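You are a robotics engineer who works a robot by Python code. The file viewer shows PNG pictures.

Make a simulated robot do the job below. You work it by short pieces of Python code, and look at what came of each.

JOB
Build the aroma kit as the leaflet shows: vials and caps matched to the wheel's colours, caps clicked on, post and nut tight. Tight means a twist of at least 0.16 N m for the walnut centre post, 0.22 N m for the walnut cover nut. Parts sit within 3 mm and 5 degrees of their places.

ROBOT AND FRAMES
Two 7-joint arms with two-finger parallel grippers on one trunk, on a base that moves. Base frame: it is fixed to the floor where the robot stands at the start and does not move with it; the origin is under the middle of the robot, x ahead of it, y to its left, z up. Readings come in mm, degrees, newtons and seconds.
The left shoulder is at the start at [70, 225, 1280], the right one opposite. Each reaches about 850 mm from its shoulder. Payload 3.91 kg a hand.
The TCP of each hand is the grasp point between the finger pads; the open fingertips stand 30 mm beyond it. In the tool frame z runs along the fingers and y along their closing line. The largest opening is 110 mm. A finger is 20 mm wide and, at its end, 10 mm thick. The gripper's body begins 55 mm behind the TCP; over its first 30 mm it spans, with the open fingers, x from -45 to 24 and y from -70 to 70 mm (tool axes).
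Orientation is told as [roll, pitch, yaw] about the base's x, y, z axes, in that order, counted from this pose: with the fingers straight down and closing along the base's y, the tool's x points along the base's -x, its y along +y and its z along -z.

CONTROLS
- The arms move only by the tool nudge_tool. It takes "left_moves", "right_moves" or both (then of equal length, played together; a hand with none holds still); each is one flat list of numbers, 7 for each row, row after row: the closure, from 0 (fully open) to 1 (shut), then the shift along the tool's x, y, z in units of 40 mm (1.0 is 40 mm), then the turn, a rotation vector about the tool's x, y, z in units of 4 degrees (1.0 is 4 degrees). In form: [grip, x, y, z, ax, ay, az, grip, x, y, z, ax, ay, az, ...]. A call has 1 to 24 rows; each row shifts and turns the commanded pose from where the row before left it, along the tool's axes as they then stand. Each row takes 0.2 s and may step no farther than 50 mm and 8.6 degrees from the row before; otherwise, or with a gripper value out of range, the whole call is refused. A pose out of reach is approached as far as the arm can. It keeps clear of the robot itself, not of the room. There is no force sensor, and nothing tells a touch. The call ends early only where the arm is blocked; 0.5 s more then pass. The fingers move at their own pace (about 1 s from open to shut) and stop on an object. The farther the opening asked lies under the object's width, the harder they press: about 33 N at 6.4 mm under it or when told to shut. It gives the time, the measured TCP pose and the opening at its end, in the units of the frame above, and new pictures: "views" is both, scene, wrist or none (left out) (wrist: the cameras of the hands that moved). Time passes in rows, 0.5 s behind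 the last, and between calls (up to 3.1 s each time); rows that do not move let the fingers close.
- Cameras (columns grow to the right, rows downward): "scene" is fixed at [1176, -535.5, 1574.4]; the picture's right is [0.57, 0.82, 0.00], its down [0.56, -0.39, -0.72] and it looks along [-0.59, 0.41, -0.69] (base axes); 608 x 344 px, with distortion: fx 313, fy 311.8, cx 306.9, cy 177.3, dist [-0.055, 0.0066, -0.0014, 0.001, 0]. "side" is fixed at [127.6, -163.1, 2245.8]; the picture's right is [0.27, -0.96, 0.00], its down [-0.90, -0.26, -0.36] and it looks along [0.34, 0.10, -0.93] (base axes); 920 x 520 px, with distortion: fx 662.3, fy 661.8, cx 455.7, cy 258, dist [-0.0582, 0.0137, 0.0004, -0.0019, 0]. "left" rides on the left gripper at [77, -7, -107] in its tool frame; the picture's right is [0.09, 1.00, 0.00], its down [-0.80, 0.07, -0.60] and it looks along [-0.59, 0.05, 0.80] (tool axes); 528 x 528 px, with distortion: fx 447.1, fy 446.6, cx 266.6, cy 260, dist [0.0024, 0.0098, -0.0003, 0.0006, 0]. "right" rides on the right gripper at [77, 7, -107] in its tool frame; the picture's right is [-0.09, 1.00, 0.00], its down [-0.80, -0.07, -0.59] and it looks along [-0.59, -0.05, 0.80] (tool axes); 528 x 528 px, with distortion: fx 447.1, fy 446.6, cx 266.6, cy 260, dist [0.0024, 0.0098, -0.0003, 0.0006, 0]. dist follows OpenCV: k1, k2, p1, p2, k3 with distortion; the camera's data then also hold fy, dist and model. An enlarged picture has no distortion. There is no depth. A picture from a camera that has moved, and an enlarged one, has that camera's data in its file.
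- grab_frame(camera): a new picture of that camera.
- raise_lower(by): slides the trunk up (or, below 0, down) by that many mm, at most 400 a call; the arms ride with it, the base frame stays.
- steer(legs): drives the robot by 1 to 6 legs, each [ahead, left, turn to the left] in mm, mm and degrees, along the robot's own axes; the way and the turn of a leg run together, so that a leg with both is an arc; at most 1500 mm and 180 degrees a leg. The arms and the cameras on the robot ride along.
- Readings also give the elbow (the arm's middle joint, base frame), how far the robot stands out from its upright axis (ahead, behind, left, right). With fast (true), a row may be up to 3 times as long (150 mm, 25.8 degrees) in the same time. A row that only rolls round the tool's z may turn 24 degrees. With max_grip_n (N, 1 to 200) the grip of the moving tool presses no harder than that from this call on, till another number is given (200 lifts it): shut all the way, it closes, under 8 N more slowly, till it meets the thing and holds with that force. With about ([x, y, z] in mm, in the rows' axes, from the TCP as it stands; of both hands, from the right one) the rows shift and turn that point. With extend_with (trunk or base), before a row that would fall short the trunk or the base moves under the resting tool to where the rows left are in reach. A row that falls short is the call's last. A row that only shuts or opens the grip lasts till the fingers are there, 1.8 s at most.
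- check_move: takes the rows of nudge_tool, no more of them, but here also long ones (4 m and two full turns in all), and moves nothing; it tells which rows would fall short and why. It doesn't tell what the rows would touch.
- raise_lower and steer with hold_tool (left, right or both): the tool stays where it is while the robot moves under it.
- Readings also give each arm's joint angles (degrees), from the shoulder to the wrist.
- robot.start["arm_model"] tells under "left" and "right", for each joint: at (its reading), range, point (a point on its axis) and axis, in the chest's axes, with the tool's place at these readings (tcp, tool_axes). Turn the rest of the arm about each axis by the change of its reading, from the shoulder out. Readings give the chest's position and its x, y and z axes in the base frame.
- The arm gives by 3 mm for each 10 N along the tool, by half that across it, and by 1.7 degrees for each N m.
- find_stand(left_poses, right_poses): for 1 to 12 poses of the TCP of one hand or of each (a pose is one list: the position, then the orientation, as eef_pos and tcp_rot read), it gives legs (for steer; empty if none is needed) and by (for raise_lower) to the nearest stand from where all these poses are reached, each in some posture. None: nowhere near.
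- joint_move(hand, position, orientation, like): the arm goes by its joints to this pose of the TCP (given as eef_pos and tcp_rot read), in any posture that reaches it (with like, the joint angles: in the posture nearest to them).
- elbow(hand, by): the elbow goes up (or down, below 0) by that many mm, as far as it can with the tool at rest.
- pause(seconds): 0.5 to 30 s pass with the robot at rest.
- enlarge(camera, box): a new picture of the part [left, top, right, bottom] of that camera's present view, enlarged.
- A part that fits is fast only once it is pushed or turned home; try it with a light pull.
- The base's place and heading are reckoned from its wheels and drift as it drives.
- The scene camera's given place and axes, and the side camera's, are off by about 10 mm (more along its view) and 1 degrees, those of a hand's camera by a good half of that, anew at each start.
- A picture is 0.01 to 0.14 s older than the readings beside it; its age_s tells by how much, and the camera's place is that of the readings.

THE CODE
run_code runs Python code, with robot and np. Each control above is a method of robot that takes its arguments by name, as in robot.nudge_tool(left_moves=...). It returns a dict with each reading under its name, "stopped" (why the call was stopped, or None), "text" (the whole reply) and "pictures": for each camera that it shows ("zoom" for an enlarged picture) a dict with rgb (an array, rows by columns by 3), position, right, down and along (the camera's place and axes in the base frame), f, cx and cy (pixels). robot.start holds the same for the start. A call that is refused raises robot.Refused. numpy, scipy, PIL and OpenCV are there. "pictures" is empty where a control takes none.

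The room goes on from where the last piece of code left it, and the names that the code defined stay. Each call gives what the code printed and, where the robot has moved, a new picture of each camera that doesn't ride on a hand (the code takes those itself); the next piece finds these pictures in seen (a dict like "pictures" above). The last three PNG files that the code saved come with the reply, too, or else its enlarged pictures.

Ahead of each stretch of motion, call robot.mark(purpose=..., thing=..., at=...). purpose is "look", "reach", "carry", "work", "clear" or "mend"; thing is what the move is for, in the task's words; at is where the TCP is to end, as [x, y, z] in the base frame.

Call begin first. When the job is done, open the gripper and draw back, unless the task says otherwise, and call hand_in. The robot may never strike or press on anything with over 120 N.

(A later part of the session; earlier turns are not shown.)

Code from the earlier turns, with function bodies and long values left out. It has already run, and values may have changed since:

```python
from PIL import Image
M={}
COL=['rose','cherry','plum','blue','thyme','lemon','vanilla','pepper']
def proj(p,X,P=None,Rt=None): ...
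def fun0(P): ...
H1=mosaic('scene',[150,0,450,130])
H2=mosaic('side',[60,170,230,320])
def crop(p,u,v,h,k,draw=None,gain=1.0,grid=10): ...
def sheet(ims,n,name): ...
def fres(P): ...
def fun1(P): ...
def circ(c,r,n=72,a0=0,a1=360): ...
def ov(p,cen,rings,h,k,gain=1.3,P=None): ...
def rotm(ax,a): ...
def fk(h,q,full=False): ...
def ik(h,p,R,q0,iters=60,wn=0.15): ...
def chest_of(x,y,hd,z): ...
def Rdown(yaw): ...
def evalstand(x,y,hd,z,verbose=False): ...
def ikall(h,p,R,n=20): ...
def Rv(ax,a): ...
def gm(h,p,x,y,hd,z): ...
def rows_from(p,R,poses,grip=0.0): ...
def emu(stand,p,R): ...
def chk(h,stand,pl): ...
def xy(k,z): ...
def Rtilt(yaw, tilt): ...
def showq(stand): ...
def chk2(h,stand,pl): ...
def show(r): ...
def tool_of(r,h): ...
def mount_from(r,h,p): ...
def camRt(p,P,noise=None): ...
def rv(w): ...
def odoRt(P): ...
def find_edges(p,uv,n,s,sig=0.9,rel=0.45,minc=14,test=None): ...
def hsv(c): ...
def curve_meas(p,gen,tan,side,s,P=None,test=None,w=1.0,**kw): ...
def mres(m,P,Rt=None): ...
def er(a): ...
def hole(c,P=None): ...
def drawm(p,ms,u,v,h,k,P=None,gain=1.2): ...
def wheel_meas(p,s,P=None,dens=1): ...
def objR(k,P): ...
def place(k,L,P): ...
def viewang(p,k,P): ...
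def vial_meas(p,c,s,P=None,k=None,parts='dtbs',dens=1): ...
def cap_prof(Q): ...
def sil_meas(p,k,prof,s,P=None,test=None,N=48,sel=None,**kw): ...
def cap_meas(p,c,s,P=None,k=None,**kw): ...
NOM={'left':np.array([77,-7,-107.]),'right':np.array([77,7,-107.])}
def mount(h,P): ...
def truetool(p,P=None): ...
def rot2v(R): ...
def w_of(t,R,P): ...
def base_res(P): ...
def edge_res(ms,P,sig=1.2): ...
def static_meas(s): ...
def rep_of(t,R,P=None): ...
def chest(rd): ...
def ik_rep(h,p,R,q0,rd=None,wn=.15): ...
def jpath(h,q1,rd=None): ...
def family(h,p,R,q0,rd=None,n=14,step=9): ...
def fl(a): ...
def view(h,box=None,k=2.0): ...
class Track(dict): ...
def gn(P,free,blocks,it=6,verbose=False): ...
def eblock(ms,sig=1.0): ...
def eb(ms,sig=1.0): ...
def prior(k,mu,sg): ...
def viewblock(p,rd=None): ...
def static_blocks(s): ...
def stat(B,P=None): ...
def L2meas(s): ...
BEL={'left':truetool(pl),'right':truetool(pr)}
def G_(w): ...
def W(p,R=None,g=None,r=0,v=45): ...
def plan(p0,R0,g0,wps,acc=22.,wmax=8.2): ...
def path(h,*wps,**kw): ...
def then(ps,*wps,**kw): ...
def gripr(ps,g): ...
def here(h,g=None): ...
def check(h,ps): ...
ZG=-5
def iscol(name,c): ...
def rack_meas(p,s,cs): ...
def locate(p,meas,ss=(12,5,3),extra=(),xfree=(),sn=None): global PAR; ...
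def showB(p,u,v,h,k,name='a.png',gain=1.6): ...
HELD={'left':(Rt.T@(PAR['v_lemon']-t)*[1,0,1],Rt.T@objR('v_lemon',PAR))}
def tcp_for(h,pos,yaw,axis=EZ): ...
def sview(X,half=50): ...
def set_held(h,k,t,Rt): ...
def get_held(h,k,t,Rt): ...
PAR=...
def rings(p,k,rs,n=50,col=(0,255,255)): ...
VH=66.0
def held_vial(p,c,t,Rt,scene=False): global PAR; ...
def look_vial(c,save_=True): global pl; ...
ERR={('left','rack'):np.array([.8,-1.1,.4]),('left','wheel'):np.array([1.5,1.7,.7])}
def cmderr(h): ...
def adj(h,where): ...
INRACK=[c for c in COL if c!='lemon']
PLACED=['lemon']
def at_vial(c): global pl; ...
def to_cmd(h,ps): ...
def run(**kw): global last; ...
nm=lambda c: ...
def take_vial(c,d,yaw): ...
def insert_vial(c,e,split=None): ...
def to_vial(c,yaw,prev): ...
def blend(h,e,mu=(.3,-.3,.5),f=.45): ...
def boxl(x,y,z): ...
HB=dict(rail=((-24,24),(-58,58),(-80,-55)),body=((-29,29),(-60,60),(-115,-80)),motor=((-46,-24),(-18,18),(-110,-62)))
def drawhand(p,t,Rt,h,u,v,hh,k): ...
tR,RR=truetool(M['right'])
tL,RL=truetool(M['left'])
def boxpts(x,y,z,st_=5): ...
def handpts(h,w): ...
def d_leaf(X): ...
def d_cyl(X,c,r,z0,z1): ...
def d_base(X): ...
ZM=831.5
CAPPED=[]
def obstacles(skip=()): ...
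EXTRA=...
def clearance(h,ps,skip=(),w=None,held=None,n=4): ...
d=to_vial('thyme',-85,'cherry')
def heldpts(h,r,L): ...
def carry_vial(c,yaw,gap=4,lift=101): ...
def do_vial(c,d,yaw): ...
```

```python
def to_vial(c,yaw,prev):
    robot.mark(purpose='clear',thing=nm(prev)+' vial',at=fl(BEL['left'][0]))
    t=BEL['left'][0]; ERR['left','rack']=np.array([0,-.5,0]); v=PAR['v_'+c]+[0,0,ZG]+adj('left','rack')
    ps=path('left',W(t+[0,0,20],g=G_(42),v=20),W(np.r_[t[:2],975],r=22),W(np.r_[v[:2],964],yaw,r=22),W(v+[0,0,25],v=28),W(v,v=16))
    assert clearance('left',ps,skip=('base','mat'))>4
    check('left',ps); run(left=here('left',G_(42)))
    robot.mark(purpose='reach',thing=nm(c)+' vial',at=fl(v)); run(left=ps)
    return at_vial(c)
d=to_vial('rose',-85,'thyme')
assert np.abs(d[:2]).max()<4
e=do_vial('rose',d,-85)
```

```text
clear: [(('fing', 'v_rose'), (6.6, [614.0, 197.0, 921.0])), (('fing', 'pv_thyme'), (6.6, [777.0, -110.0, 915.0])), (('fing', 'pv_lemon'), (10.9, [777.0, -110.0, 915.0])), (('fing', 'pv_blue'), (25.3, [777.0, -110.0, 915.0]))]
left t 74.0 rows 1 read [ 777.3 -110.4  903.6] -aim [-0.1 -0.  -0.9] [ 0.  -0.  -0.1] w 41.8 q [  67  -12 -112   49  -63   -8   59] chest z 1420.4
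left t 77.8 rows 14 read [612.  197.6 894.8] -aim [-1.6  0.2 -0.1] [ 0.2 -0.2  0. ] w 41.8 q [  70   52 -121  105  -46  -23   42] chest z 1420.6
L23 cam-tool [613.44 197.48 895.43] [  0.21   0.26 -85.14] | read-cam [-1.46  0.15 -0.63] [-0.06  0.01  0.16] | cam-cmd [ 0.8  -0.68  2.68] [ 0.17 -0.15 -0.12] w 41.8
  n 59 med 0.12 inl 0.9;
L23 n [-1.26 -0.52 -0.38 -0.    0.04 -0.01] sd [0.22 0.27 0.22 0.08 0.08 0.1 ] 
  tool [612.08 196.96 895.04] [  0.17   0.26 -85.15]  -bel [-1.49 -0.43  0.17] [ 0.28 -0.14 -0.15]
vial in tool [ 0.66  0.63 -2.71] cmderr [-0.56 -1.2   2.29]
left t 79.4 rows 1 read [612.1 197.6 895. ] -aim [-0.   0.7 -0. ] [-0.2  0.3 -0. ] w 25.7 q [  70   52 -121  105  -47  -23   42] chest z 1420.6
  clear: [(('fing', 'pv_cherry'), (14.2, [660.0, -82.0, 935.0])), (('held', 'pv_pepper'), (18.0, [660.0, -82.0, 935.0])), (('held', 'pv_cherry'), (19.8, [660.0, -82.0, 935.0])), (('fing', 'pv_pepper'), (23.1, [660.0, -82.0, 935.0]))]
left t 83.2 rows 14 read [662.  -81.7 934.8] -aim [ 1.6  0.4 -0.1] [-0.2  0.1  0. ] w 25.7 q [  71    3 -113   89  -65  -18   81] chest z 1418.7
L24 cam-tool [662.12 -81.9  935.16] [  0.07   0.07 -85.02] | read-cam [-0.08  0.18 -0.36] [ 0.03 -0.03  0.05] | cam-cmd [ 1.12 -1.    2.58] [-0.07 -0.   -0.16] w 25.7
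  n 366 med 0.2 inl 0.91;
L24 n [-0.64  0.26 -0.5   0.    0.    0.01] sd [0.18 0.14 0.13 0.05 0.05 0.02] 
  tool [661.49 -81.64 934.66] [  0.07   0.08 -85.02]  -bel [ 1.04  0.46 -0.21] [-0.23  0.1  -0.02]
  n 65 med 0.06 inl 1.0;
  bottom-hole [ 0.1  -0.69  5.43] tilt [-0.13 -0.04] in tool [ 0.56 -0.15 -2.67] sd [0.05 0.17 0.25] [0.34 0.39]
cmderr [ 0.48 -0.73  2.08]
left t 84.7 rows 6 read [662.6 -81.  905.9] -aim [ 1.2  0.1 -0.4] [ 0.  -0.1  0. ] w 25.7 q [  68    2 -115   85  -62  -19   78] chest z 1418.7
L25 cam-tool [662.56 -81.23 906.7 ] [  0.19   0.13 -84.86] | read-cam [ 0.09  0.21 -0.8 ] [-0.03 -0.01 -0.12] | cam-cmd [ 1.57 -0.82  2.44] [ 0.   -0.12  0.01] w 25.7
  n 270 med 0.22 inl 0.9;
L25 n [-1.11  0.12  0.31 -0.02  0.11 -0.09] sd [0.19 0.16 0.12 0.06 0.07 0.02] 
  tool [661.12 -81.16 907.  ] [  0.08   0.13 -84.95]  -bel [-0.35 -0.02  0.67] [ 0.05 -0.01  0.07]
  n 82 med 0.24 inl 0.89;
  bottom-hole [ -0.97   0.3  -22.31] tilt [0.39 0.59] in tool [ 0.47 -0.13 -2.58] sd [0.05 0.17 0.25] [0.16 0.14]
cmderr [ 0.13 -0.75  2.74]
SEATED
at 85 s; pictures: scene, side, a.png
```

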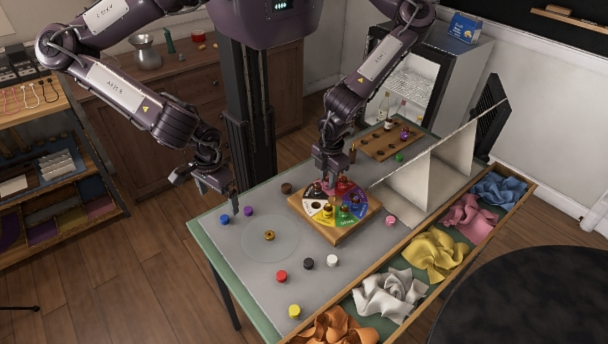

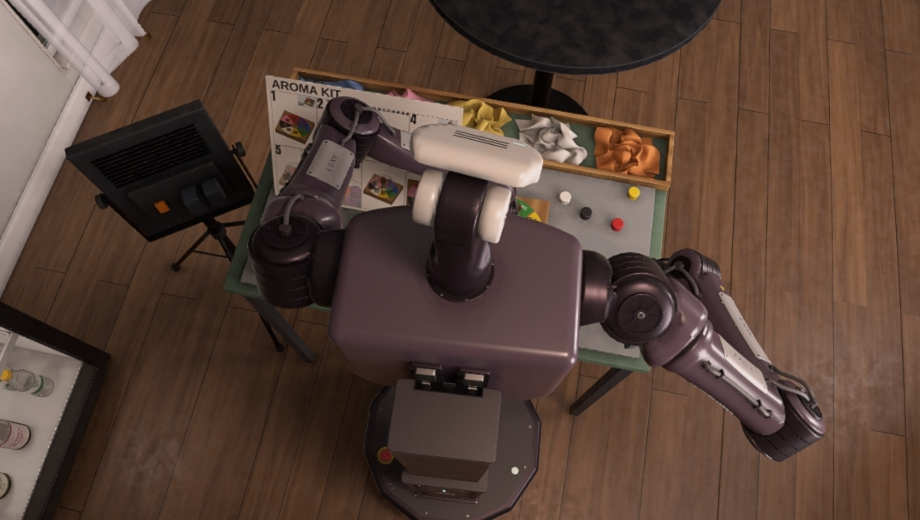

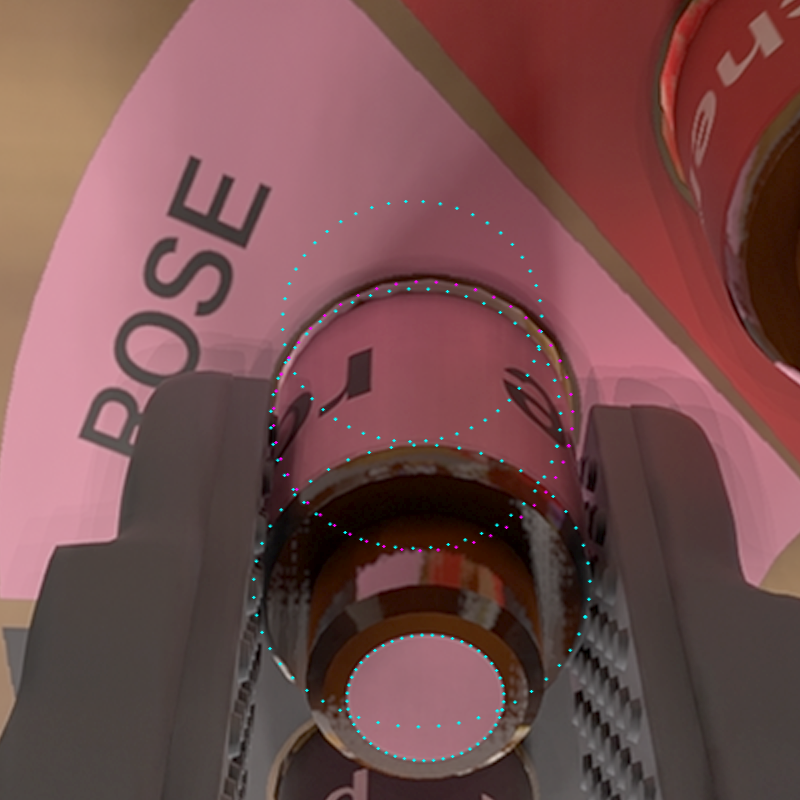

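```python
d=to_vial('vanilla',-32,'rose')
assert np.abs(d[:2]).max()<4
e=do_vial('vanilla',d,-32)
```

```text
clear: [(('fing', 'pv_rose'), (6.9, [661.0, -81.0, 917.0])), (('fing', 'v_vanilla'), (7.4, [521.0, 319.0, 896.0])), (('fing', 'pv_cherry'), (10.4, [661.0, -81.0, 917.0])), (('fing', 'pv_pepper'), (26.0, [661.0, -81.0, 917.0]))]
left t 85.5 rows 1 read [661.1 -81.4 907.4] -aim [ 0.  -0.3  0.4] [ 0.1 -0.  -0. ] w 41.9 q [  68    2 -115   85  -62  -19   78] chest z 1418.6
left t 89.9 rows 16 read [521.1 319.9 895.4] -aim [-0.3  0.4 -0.1] [-0.3 -0.1  0.1] w 41.9 q [  66   79 -122  108  -36  -19   69] chest z 1420.5
L26 cam-tool [520.39 320.74 896.66] [ -0.24  -0.25 -31.86] | read-cam [ 0.67 -0.88 -1.26] [ 0.01 -0.06 -0.01] | cam-cmd [-0.79  0.52  3.89] [-0.35 -0.09  0.05] w 41.9
  n 5 med 0.25 inl 1.0;  n 48 med 0.12 inl 0.9;
L26 n [ 0.11 -1.24 -0.68 -0.01  0.01 -0.01] sd [0.2  0.22 0.25 0.09 0.07 0.08] 
  tool [520.48 319.48 895.98] [ -0.25  -0.25 -31.87]  -bel [-0.84  0.01  0.47] [-0.35 -0.08  0.13]
vial in tool [-0.48  0.57 -1.79] cmderr [-0.71 -0.74  3.21]
left t 91.0 rows 1 read [521.3 320.1 895.7] -aim [ 0.8  0.6 -0.3] [ 0.2  0.2 -0. ] w 25.7 q [  66   79 -122  108  -36  -19   69] chest z 1420.6
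  clear: [(('fing', 'pv_lemon'), (15.7, [702.0, -154.0, 937.0])), (('held', 'pv_pepper'), (18.0, [702.0, -154.0, 937.0])), (('held', 'pv_lemon'), (19.7, [702.0, -154.0, 954.0])), (('held', 'pv_rose'), (22.8, [669.0, -67.0, 997.0]))]
left t 96.0 rows 19 read [ 704.9 -154.   935.7] -aim [ 2.5  0.  -1. ] [0.1 0.2 0.1] w 25.7 q [  70  -12 -112   68  -66  -12  130] chest z 1420.0
L27 cam-tool [ 704.76 -154.23  935.33] [ -0.24  -0.   -31.81] | read-cam [0.13 0.21 0.37] [ 0.04 -0.02 -0.07] | cam-cmd [ 1.66 -0.91  1.82] [-0.27  0.11  0.24] w 25.7
  n 279 med 0.22 inl 0.92;
L27 n [ 0.1   0.23 -0.43  0.02 -0.02 -0.03] sd [0.18 0.26 0.13 0.07 0.06 0.02] 
  tool [ 704.88 -154.01  934.92] [ -0.21  -0.01 -31.84]  -bel [ 2.49  0.05 -1.79] [0.11 0.17 0.16]
  n 36 med 0.17 inl 0.94;
  bottom-hole [ 0.9  -0.86  4.51] tilt [-0.06  0.6 ] in tool [-0.79 -0.29 -1.49] sd [0.28 0.14 0.49] [0.61 0.32]
cmderr [ 1.78 -0.69  1.41]
left t 97.3 rows 5 read [ 704.9 -153.7  908.1] -aim [ 0.2 -0.4  0.9] [-0.1  0.1 -0. ] w 25.7 q [  67  -13 -114   64  -63  -12  127] chest z 1419.9
L28 cam-tool [ 704.94 -152.28  908.39] [ -0.41   0.01 -31.88] | read-cam [-0.04 -1.44 -0.29] [ 0.09 -0.06  0.01] | cam-cmd [2.07 0.35 2.59] [-0.41  0.2   0.16] w 25.7
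  n 250 med 0.27 inl 0.93;
L28 n [-1.42 -0.6  -0.46  0.04 -0.13 -0.01] sd [0.15 0.18 0.12 0.06 0.06 0.02] 
  tool [ 703.76 -152.81  908.07] [ -0.31  -0.08 -31.89]  -bel [-0.89  0.51  0.85] [-0.12 -0.   -0.05]
  n 49 med 0.46 inl 0.69;
  bottom-hole [ -1.05  -0.18 -22.63] tilt [-0.44  1.52] in tool [-1.03 -0.22 -1.17] sd [0.28 0.14 0.48] [0.21 0.2 ]
cmderr [ 0.89 -0.18  2.27]
SEATED
at 97 s; pictures: scene, side, a.png
```

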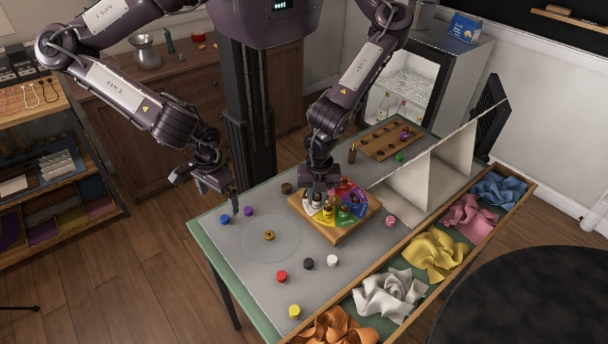

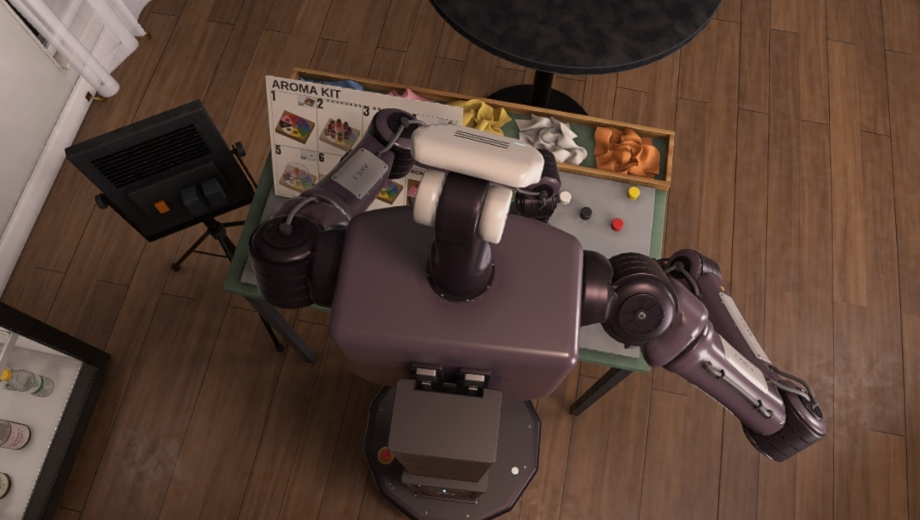

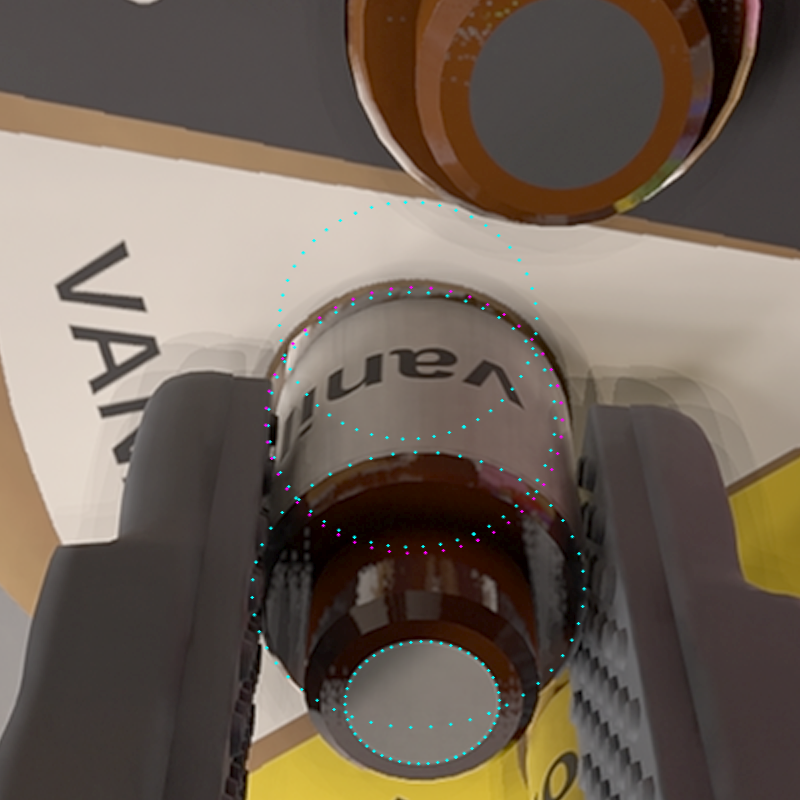

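```python
def to_vial(c,yaw,prev):
    robot.mark(purpose='clear',thing=nm(prev)+' vial',at=fl(BEL['left'][0]))
    t=BEL['left'][0]; ERR['left','rack']=np.array([-.3,-.6,2.3]); v=PAR['v_'+c]+[0,0,ZG]+adj('left','rack')
    ps=path('left',W(t+[0,0,20],g=G_(42),v=20),W(np.r_[t[:2],975],r=22),W(np.r_[v[:2],964],yaw,r=22),W(v+[0,0,25],v=28),W(v,v=16))
    assert clearance('left',ps,skip=('base','mat'))>4
    check('left',ps); run(left=here('left',G_(42)))
    robot.mark(purpose='reach',thing=nm(c)+' vial',at=fl(v)); run(left=ps)
    return at_vial(c)
def do_vial(c,d,yaw):
    ERR['left','wheel']=np.array([.5,-.5,2.])
    e=take_vial(c,d,yaw); b=blend('left',e,mu=(.5,-.5,1.8))
    if np.hypot(*e[:2])<3 and 1.5<e[2]<7.5: e=insert_vial(c,b/[.9,.9,1],split=np.hypot(*e[:2])>2.3)
    return e
d=to_vial('plum',-32,'vanilla')
assert np.abs(d[:2]).max()<4
e=do_vial('plum',d,-32)
```

```text
clear: [(('fing', 'pv_vanilla'), (6.3, [704.0, -153.0, 918.0])), (('fing', 'v_plum'), (6.5, [602.0, 327.0, 917.0])), (('fing', 'pv_lemon'), (12.0, [704.0, -153.0, 918.0])), (('fing', 'pv_pepper'), (25.2, [704.0, -153.0, 918.0]))]
left t 98.3 rows 1 read [ 704.9 -152.7  907.4] -aim [ 1.1  0.1 -0.7] [ 0.5 -0.2  0.1] w 41.7 q [  67  -13 -114   64  -64  -12  127] chest z 1419.8
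left t 102.6 rows 18 read [601.3 326.4 892.3] -aim [-0.7 -1.  -0.4] [ 0.1 -0.1  0.2] w 41.7 q [  70   68 -121   97  -42  -13   74] chest z 1420.7
L29 cam-tool [601.15 326.67 892.15] [  0.02   0.08 -31.89] | read-cam [ 0.15 -0.29  0.15] [ 0.02 -0.1   0.11] | cam-cmd [ 0.06 -0.9   1.69] [-0.31  0.13  0.27] w 41.7
  n 58 med 0.14 inl 0.95;
L29 n [-0.35 -0.39 -0.65 -0.03  0.02 -0.  ] sd [0.26 0.22 0.22 0.08 0.08 0.1 ] 
  tool [600.76 326.22 891.51] [ -0.01   0.07 -31.89]  -bel [-1.21 -1.16 -1.23] [0.03 0.07 0.11]
vial in tool [ 0.38  0.65 -6.26] cmderr [-0.33 -1.35  1.04]
left t 103.9 rows 1 read [601.3 326.1 891.8] -aim [ 0.5 -0.1  0.3] [ 0.4 -0.2 -0.1] w 25.8 q [  70   67 -121   98  -42  -14   75] chest z 1420.8
  clear: [(('fing', 'pv_cherry'), (11.8, [734.0, -39.0, 929.0])), (('held', 'pv_cherry'), (17.6, [734.0, -39.0, 947.0])), (('held', 'pv_blue'), (19.0, [734.0, -39.0, 947.0])), (('fing', 'pv_blue'), (23.1, [734.0, -39.0, 929.0]))]
left t 108.0 rows 16 read [734.4 -39.7 927.4] -aim [ 0.4 -0.6 -1.3] [ 0.2 -0.5 -0.4] w 25.7 q [  70    7 -109   78  -65  -15  119] chest z 1420.6
L30 cam-tool [734.32 -39.58 928.5 ] [  0.51  -0.13 -32.37] | read-cam [ 0.13 -0.08 -1.1 ] [-0.05 -0.05 -0.01] | cam-cmd [-0.05 -1.91  0.86] [-0.1  -0.27 -0.11] w 25.7
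  n 320 med 0.2 inl 0.96;
L30 n [-0.54  0.26 -0.85 -0.06 -0.    0.  ] sd [0.19 0.15 0.13 0.05 0.06 0.02] 
  tool [733.79 -39.43 927.69] [  0.46  -0.17 -32.37]  -bel [-0.25 -0.42 -0.99] [ 0.17 -0.42 -0.37]
  n 80 med 0.09 inl 0.99;
  bottom-hole [-0.49 -0.86  1.72] tilt [ 0.58 -0.63] in tool [ 0.32 -0.26 -5.92] sd [0.15 0.08 0.24] [0.13 0.15]
cmderr [-0.58 -1.76  0.05]
left t 109.3 rows 5 read [734.1 -38.3 904.1] -aim [0.3 0.9 2.5] [ 0.1  0.  -0. ] w 25.7 q [  68    6 -110   74  -62  -16  116] chest z 1420.7
L31 cam-tool [735.23 -38.72 904.84] [  0.48  -0.1  -32.38] | read-cam [-1.17  0.46 -0.74] [ 0.01 -0.01  0.01] | cam-cmd [ 0.86 -1.34  3.31] [-0.11 -0.22 -0.12] w 25.7
  n 264 med 0.23 inl 0.95;
L31 n [-1.39  0.61 -0.92 -0.04  0.01  0.05] sd [0.19 0.14 0.11 0.05 0.07 0.02] 
  tool [733.85 -38.11 903.93] [  0.44  -0.11 -32.33]  -bel [0.06 1.04 2.35] [0.01 0.06 0.04]
  n 95 med 0.14 inl 0.87;
  bottom-hole [ -0.23   0.25 -22.02] tilt [ 0.37 -0.81] in tool [ 0.35 -0.24 -5.94] sd [0.15 0.08 0.24] [0.12 0.12]
cmderr [-0.52 -0.73  2.4 ]
SEATED
at 109 s; pictures: scene, side, a.png
```

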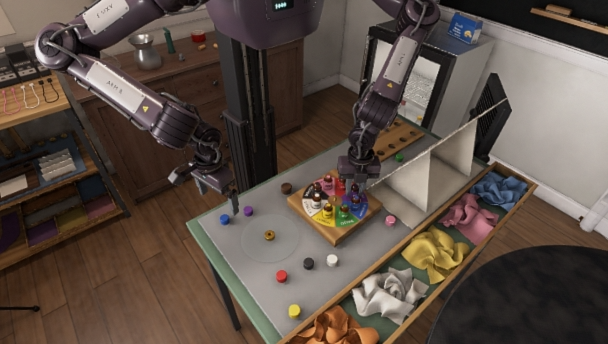

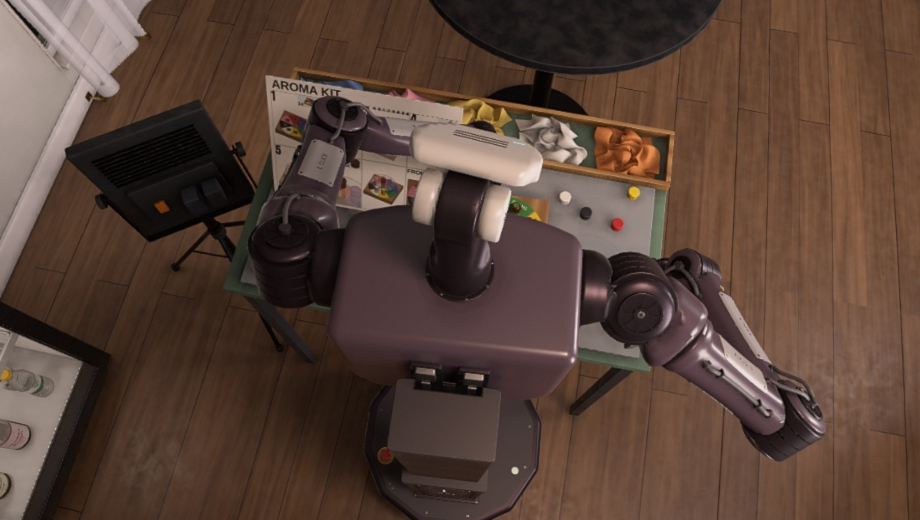

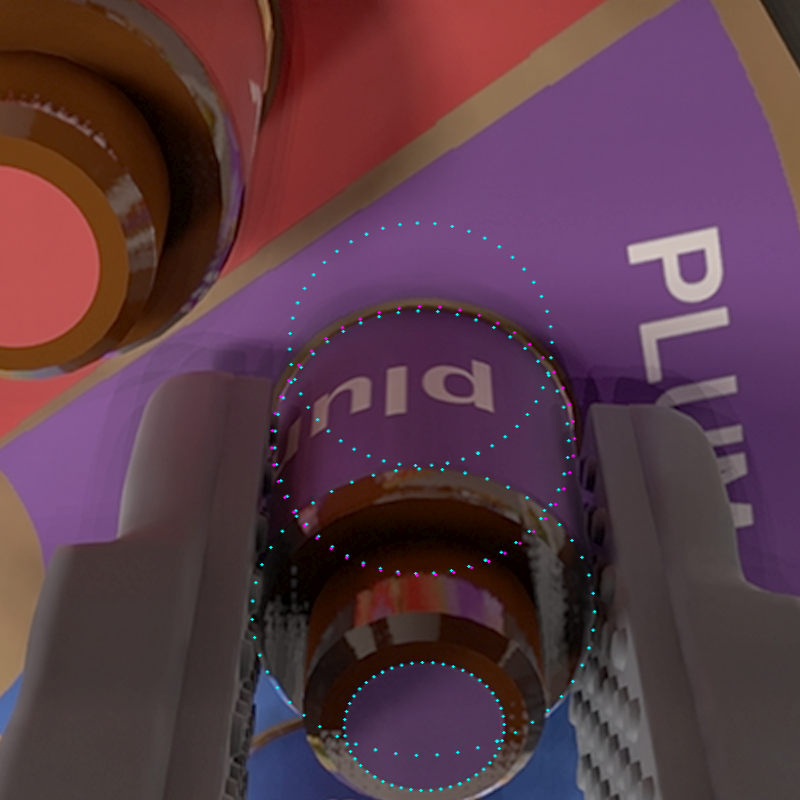

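```python
ZC=PAR['c_blue'][2]; ZM=ZC-18; print(ZM)
ZGC=ZM+3+30
t=BEL['left'][0]; ERR['left','rack']=np.array([-.3,-.8,1.2]); v=np.r_[PAR['c_thyme'][:2],ZGC+12]+adj('left','rack')
ps=path('left',W(t+[0,0,20],g=G_(42),v=20),W(t+[-4,0,68],r=22),W(np.r_[v[:2]-[6,0],945],5,r=25),W(v+[0,0,20],v=28),W(v,v=14))
assert clearance('left',ps,skip=('base','mat'),n=7)>4
clearance('left',[(np.r_[v[:2],ZGC],Rdown(5),G_(42))],n=5)
check('left',ps)
robot.mark(purpose='clear',thing='plum vial',at=fl(t)); run(left=here('left',G_(42)))
robot.mark(purpose='reach',thing='green cap',at=fl(np.r_[v[:2],ZGC])); run(left=ps)
def at_cap(h,c,others=()):
    p=view(h); t,Rt=locate(p,lambda s:sum([eb(cap_meas(p,k,s,N=72)) for k in[c]+list(others)],[]),ss=(16,8,4,3),sn=np.array([1.2,1.2,1.,.08,.08,.08])); BEL[h]=(t,Rt)
    d=Rt.T@(PAR['c_'+c]-t); print('cap in tool',d,'cmderr',cmderr(h)); showB(p,528,350,350,1.2); return p,d
pl,d=at_cap('left','thyme')
```

```text
831.3470407088438
  clear: [(('fing', 'pv_plum'), (6.7, [734.0, -38.0, 914.0])), (('fing', 'c_thyme'), (7.4, [668.0, 236.0, 878.0])), (('fing', 'pv_cherry'), (10.7, [734.0, -38.0, 914.0])), (('fing', 'leaf'), (21.1, [668.0, 236.0, 878.0])), (('fing', 'pv_blue'), (26.1, [734.0, -38.0, 914.0])), (('body', 'leaf'), (33.2, [734.0, -38.0, 914.0])), (('fing', 'pv_rose'), (35.1, [734.0, -38.0, 914.0]))]
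  clear: [(('fing', 'mat'), (3.0, [668.0, 236.0, 864.0])), (('fing', 'c_thyme'), (7.4, [668.0, 236.0, 864.0])), (('fing', 'leaf'), (15.6, [668.0, 236.0, 864.0])), (('body', 'leaf'), (28.7, [668.0, 236.0, 864.0])), (('wrist', 'leaf'), (56.8, [668.0, 236.0, 864.0]))]
left t 110.0 rows 1 read [734.2 -40.  902.5] -aim [ 0.4 -1.9 -1.4] [ 0.1  0.1 -0. ] w 41.6 q [  68    6 -111   73  -62  -16  116] chest z 1420.5
left t 113.0 rows 13 read [667.9 236.7 875.2] -aim [-0.3  0.5 -2.3] [-0.   0.4  0.1] w 41.6 q [  64   50 -111   90  -49  -16  122] chest z 1421.9
L32 cam-tool [668.65 238.26 875.34] [-0.09  0.45  5.11] | read-cam [-0.78 -1.6  -0.14] [ 0.09 -0.05  0.01] | cam-cmd [-0.02  1.35  0.19] [-0.28  0.23  0.04] w 41.6
  n 59 med 0.33 inl 0.88;
L32 n [-1.25 -0.45  1.37  0.01  0.01 -0.  ] sd [0.26 0.23 0.27 0.08 0.08 0.08] 
  tool [667.38 237.82 876.7 ] [-0.08  0.46  5.11]  -bel [-0.77  1.63 -0.85] [-0.12  0.45  0.11]
cap in tool [-1.06 -1.75 27.35] cmderr [-1.29  0.91  1.55]
at 113 s; pictures: scene, side, a.png
```

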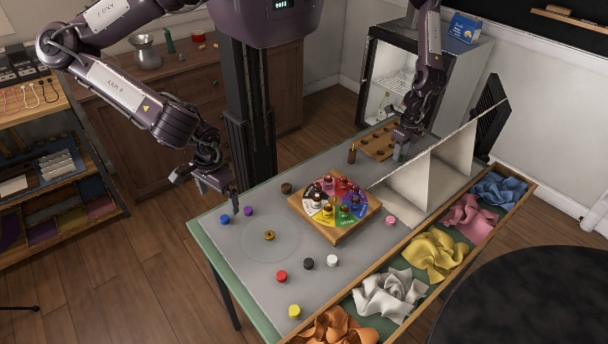

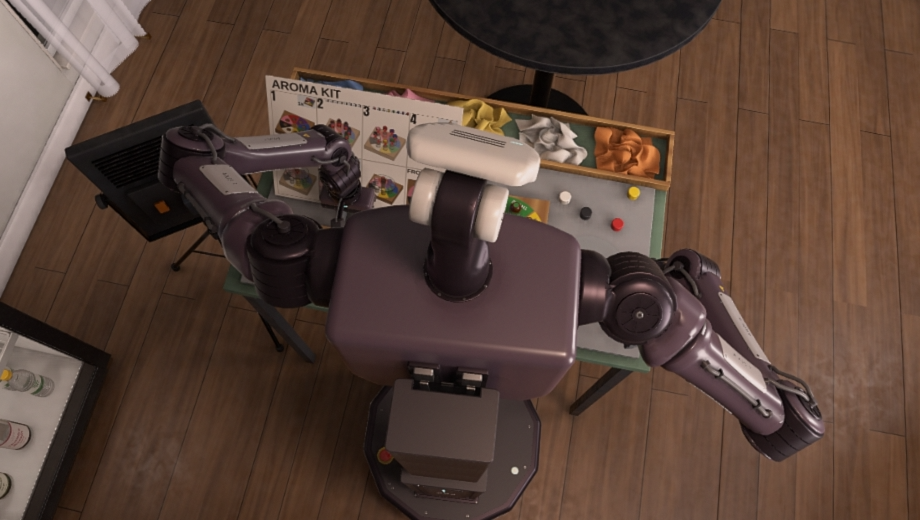

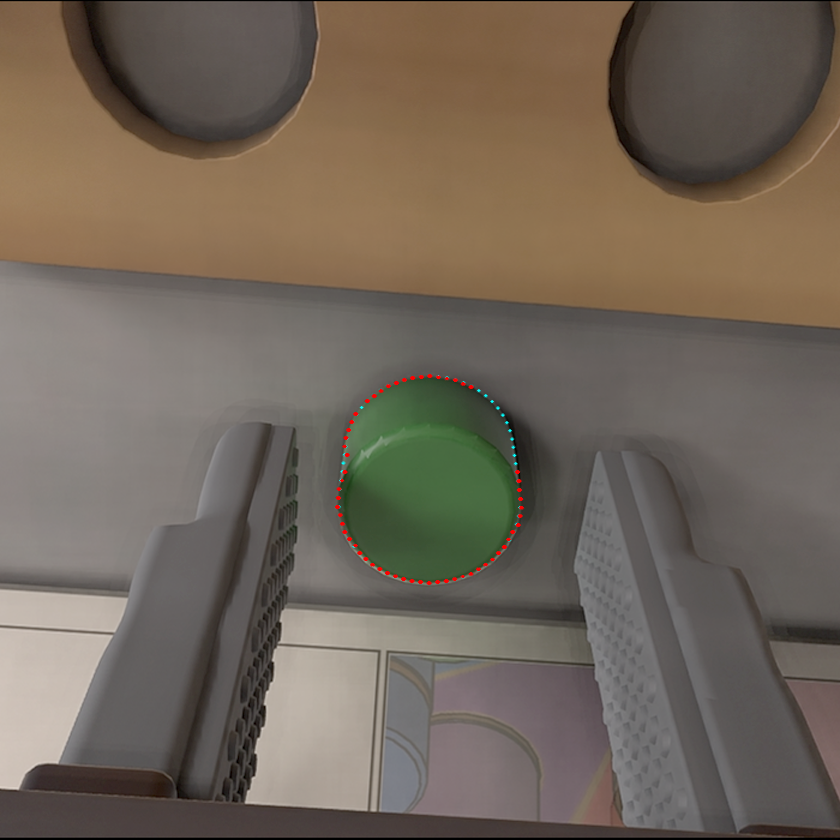

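```python
def survey(name='a.png',caps=True):
    global PAR
    p=sview(PAR['wheel'][:3]+[0,0,22],50.5); w0=PAR['wheel'].copy(); P=dict(PAR)
    for s_ in(4,2.5):
        B=eb(wheel_meas(p,s_,P,dens=2)); P,SD=gn(P,['wheel'],B+[lambda Q:(Q['wheel'][2:3]-w0[2])/.01])
    print('wheel shift',P['wheel']-w0); stat(B,P)
    return p,P
for c in COL: PAR['p_'+c]=hole(c)+[0,0,43.7]; PAR['tp_'+c]=np.zeros(2)
sp,P_=survey(); dw=P_['wheel']-PAR['wheel']; BB=[]
for c in COL:
    P_['p_'+c]=hole(c,P_)+[0,0,43.7]
    for s_ in(4,2.5):
        B=eb(vial_meas(sp,c,s_,P_,k='p_'+c,parts='dts',dens=2)); P_,SD=gn(P_,['p_'+c],B+[prior('p_'+c,hole(c,P_)+[0,0,43.7],[1,1,.15])])
    print(c,P_['p_'+c]-hole(c,P_),SD['p_'+c]); BB+=B; PAR['p_'+c]=hole(c)+P_['p_'+c]-hole(c,P_)
Image.fromarray(drawm(sp,[m for b in BB for m in b.ms],304,173,230,3,P_)).save('a.png')
```

```text
wheel shift [ 0.12 -0.07  0.   -0.03]
  n 417 med 0.14 inl 0.95;
rose [-0.1  -0.63 43.69] [0.15 0.14 0.15]
cherry [ 0.72 -0.52 43.68] [0.14 0.14 0.15]
plum [-0.23  0.3  43.71] [0.14 0.14 0.15]
blue [-0.14  0.01 43.7 ] [0.13 0.14 0.15]
thyme [ 0.83 -0.69 43.68] [0.12 0.13 0.15]
lemon [ 0.89 -0.68 43.68] [0.13 0.12 0.15]
vanilla [ 0.63  0.56 43.7 ] [0.15 0.12 0.15]
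pepper [ 0.3  0.4 43.7] [0.15 0.14 0.15]
at 113 s; pictures: a.png
```

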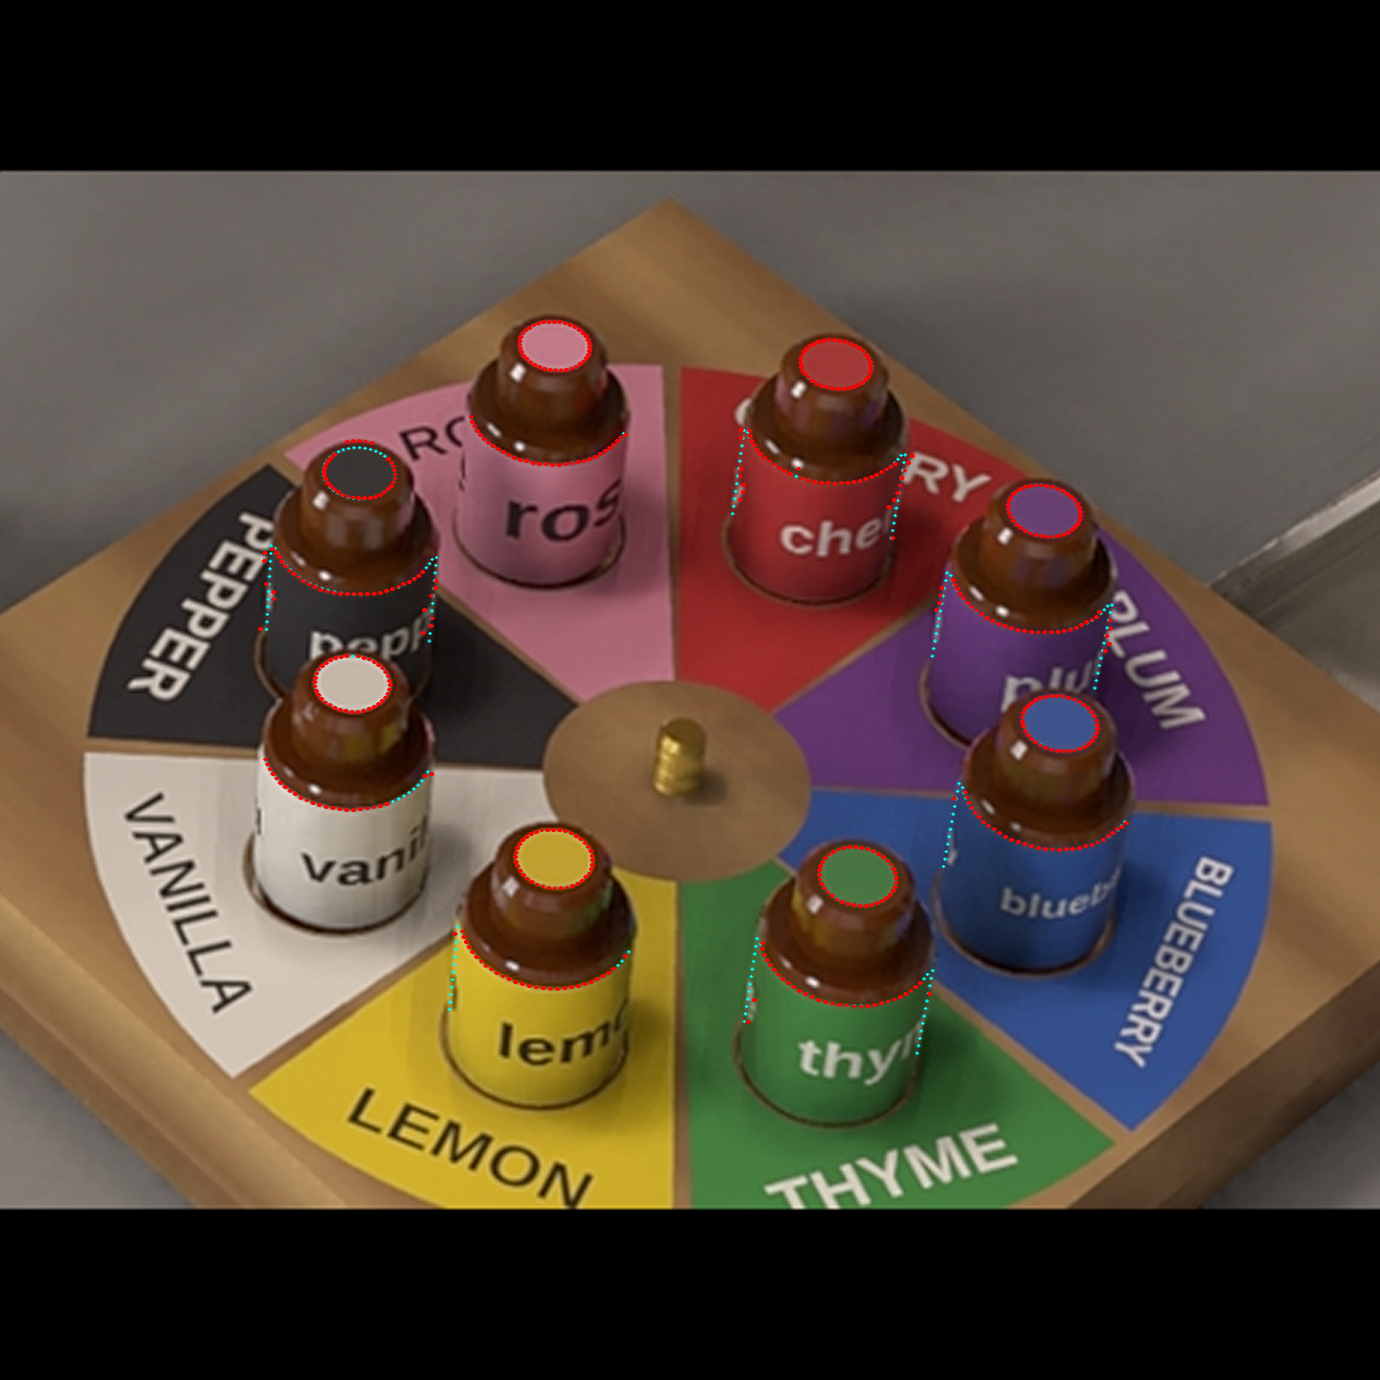

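```python
for c in COL: PAR['p_'+c]=PAR['p_'+c]+[-.27,.26,-.35]
def grasp_cap(h,c,yaw_or_R,dz=0.):
    t,Rt=BEL[h]; R=Rdown(yaw_or_R) if np.isscalar(yaw_or_R) else yaw_or_R
    goal=np.r_[PAR['c_'+c][:2],ZGC+dz]
    robot.mark(purpose='reach',thing=CN[c]+' cap',at=fl(goal))
    run(**{h:gripr(path(h,W(goal,R,v=7)),1.0)},max_grip_n=200)
    return held_cap_on_mat(h,c)
CN=dict(rose='pink',cherry='red',plum='purple',blue='blue',thyme='green',lemon='yellow',vanilla='white',pepper='black')
def notfing(h,p,P=None):
    def sel(X,uv,n):
        t,Rt=truetool(p,P); q=(X-t)@Rt; return np.abs(q[:,1])<10.5
    return sel
def held_cap_on_mat(h,c):
    global PAR
    p=view(h,[132,130,396,350 if h=='left' else 385],3); k='n_'+p['id']
    t,Rt=truetool(p); PAR['hc']=PAR['c_'+c].copy(); PAR['hc'][:2]=(PAR['hc']-Rt[:,1]*((PAR['hc']-t)@Rt[:,1]))[:2]; PAR['thc']=np.zeros(2)
    for s_ in(24,10,5,4):
        B=eb(cap_meas(p,c,s_,k='hc',N=96,sel=notfing(h,p))); PAR,SD=gn(PAR,['hc'],B+[prior('hc',PAR['c_'+c],[3,3,.6])])
    stat(B); p['B']=B; get_held(h,'hc',t,Rt); print('cap in tool',HELD[h][0],SD['hc'],'z',PAR['hc'][2]-ZC,'axis',HELD[h][1][:,2])
    showB(p,396,330,330,1.5); return p
BEL['left']=(BEL['left'][0]-[0,0,.6],BEL['left'][1])
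pl=grasp_cap('left','thyme',5)
```

```text
left t 114.9 rows 3 read [668.7 236.1 864.6] -aim [ 0.3 -0.1  0.3] [0.3 0.  0.2] w 25.2 q [  63   49 -111   88  -47  -16  121] chest z 1421.9
L33 cam-tool [668.77 236.53 862.79] [ 0.14 -0.01  5.09] | read-cam [-0.11 -0.48  1.81] [0.16 0.03 0.13] | cam-cmd [-0.89  1.33 -0.61] [-0.14  0.24  0.14] w 25.2
  n 42 med 0.2 inl 0.93;
cap in tool [-0.81  0.11 14.49] [0.1  0.05 0.16] z -1.0458637707265552 axis [-0.  0. -1.]
at 115 s; pictures: scene, side, a.png
```

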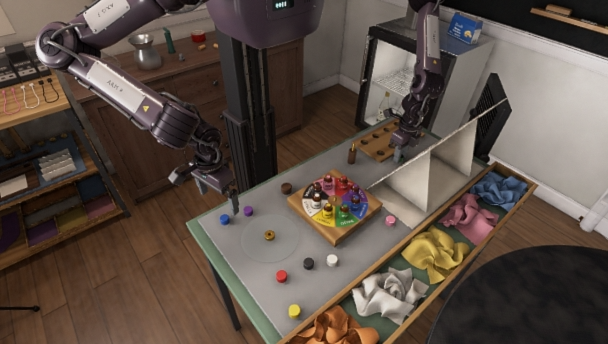

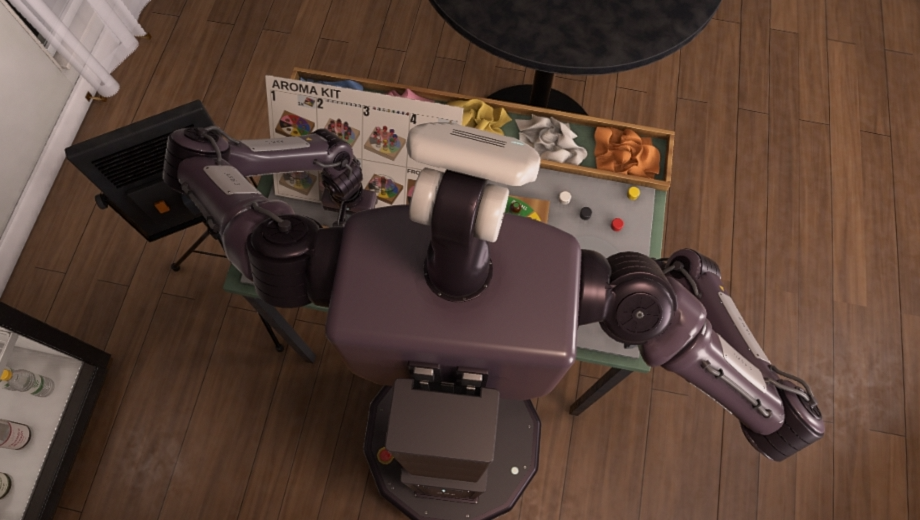

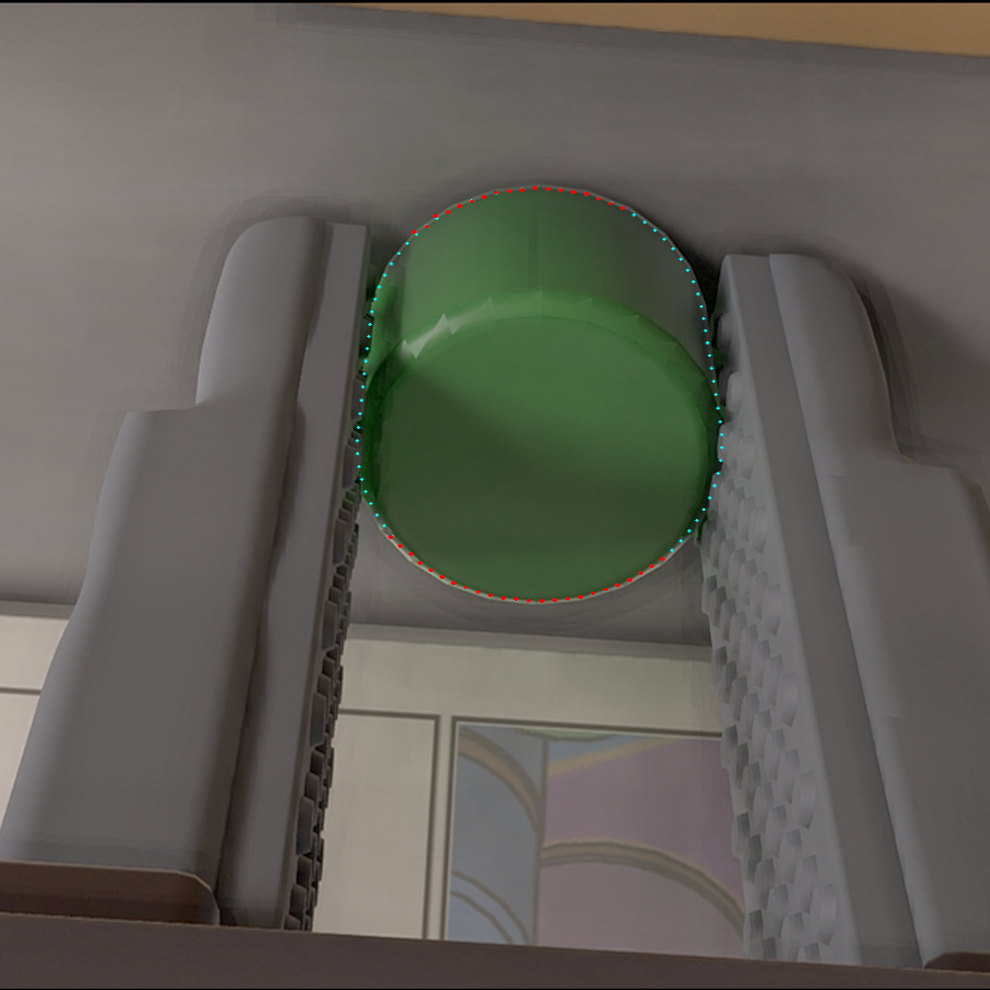

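```python
HELD['left']=(np.array([-.4,.05,13.9]),HELD['left'][1])
def carry_cap(h,c,yaw,gap=4,top=966,via=()):
    t,Rt=BEL[h]; ph,Rh=tcp_for(h,PAR['p_'+c]+[0,0,18+gap],yaw); ph=ph+adj(h,'wheel'); top=max(top,ph[2]+18)
    ps=path(h,W(t+[0,0,12],v=18),*(via or [W(np.r_[t[:2],top],r=45)]),W(np.r_[ph[:2],top],Rh,r=14),W(ph+[0,0,6],v=18),W(ph,v=8))
    cl=clearance(h,ps,skip=('mat','c_'+c,'pv_'+c),held=heldpts(h,13.5,18),n=5); check(h,ps); return ps,cl
ERR['left','wheel']=np.array([0,-.3,.8])
ps,cl=carry_cap('left','thyme',-60); assert cl>6
robot.mark(purpose='carry',thing='green cap',at=fl(ps[-1][0]-[0,0,16])); run(left=ps)
def top_meas(p,s,skip=()):
    B=[]
    for c in COL:
        if c in skip or c in CAPPED: continue
        B+=eb(vial_meas(p,c,s,k='p_'+c,parts='d',dens=1),3.)
    return B
def look_wheel(h):
    p=view(h); t,Rt=locate(p,lambda s:eb(wheel_meas(p,s,dens=2)),ss=(14,6,3)); BEL[h]=(t,Rt); print('  cmderr',cmderr(h)); return p,t,Rt
pl,t,Rt=look_wheel('left'); set_held('left','hc',t,Rt); sp=sview(PAR['hc']-[0,0,10])
CR=[(0,12.1),(-1.3,13.4),(-18,13.4)]; VR=[(0,5.8),(-14.2,13.5),(-3,9.5)]
def pair(p,sp,c,name='a.png'):
    u,v=proj(sp,PAR['hc']-[0,0,15])[0]; u2,v2=proj(p,PAR['hc']-[0,0,15])[0]
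    sheet([crop(sp,u,v,80,5,rings(sp,'hc',CR)+rings(sp,'p_'+c,VR,col=(255,0,255)),gain=1.5,grid=0),crop(p,u2,v2,160,2.5,rings(p,'hc',CR)+rings(p,'p_'+c,VR,col=(255,0,255)),gain=1.5,grid=0)],2,name)
pair(pl,sp,'thyme'); print(place('hc',np.array([[0,0,-18.]]),PAR)[0]-PAR['p_thyme'])
```

```text
clear: [(('fing', 'pv_lemon'), (11.8, [776.0, -110.0, 945.0])), (('held', 'leaf'), (15.1, [668.0, 236.0, 874.0])), (('fing', 'leaf'), (15.1, [740.0, 5.0, 966.0])), (('fing', 'pv_blue'), (22.0, [776.0, -110.0, 945.0])), (('held', 'pv_blue'), (22.2, [776.0, -110.0, 945.0]))]
left t 118.9 rows 14 read [ 778.9 -110.9  946.6] -aim [ 2.8 -0.7  1.3] [ 0.2 -0.3  0.2] w 25.2 q [  74  -10 -112   59  -66   -5   91] chest z 1421.2
L34 cam-tool [ 778.95 -110.29  946.26] [  0.55  -0.02 -59.83] | read-cam [-0.05 -0.58  0.34] [-0.01  0.06  0.06] | cam-cmd [1.54 0.83 1.93] [-0.07 -0.12  0.21] w 25.2
  n 280 med 0.23 inl 0.96;
L34 n [-0.24 -0.03 -0.47 -0.14  0.06 -0.01] sd [0.31 0.25 0.13 0.07 0.09 0.03] 
  tool [ 778.58 -110.59  945.87] [  0.43  -0.11 -59.84]  -bel [ 2.46 -0.37  0.6 ] [ 0.07 -0.3   0.16]
  cmderr [1.17 0.53 1.55]
[1.33 0.87 4.75]
at 119 s; pictures: scene, side, a.png
```

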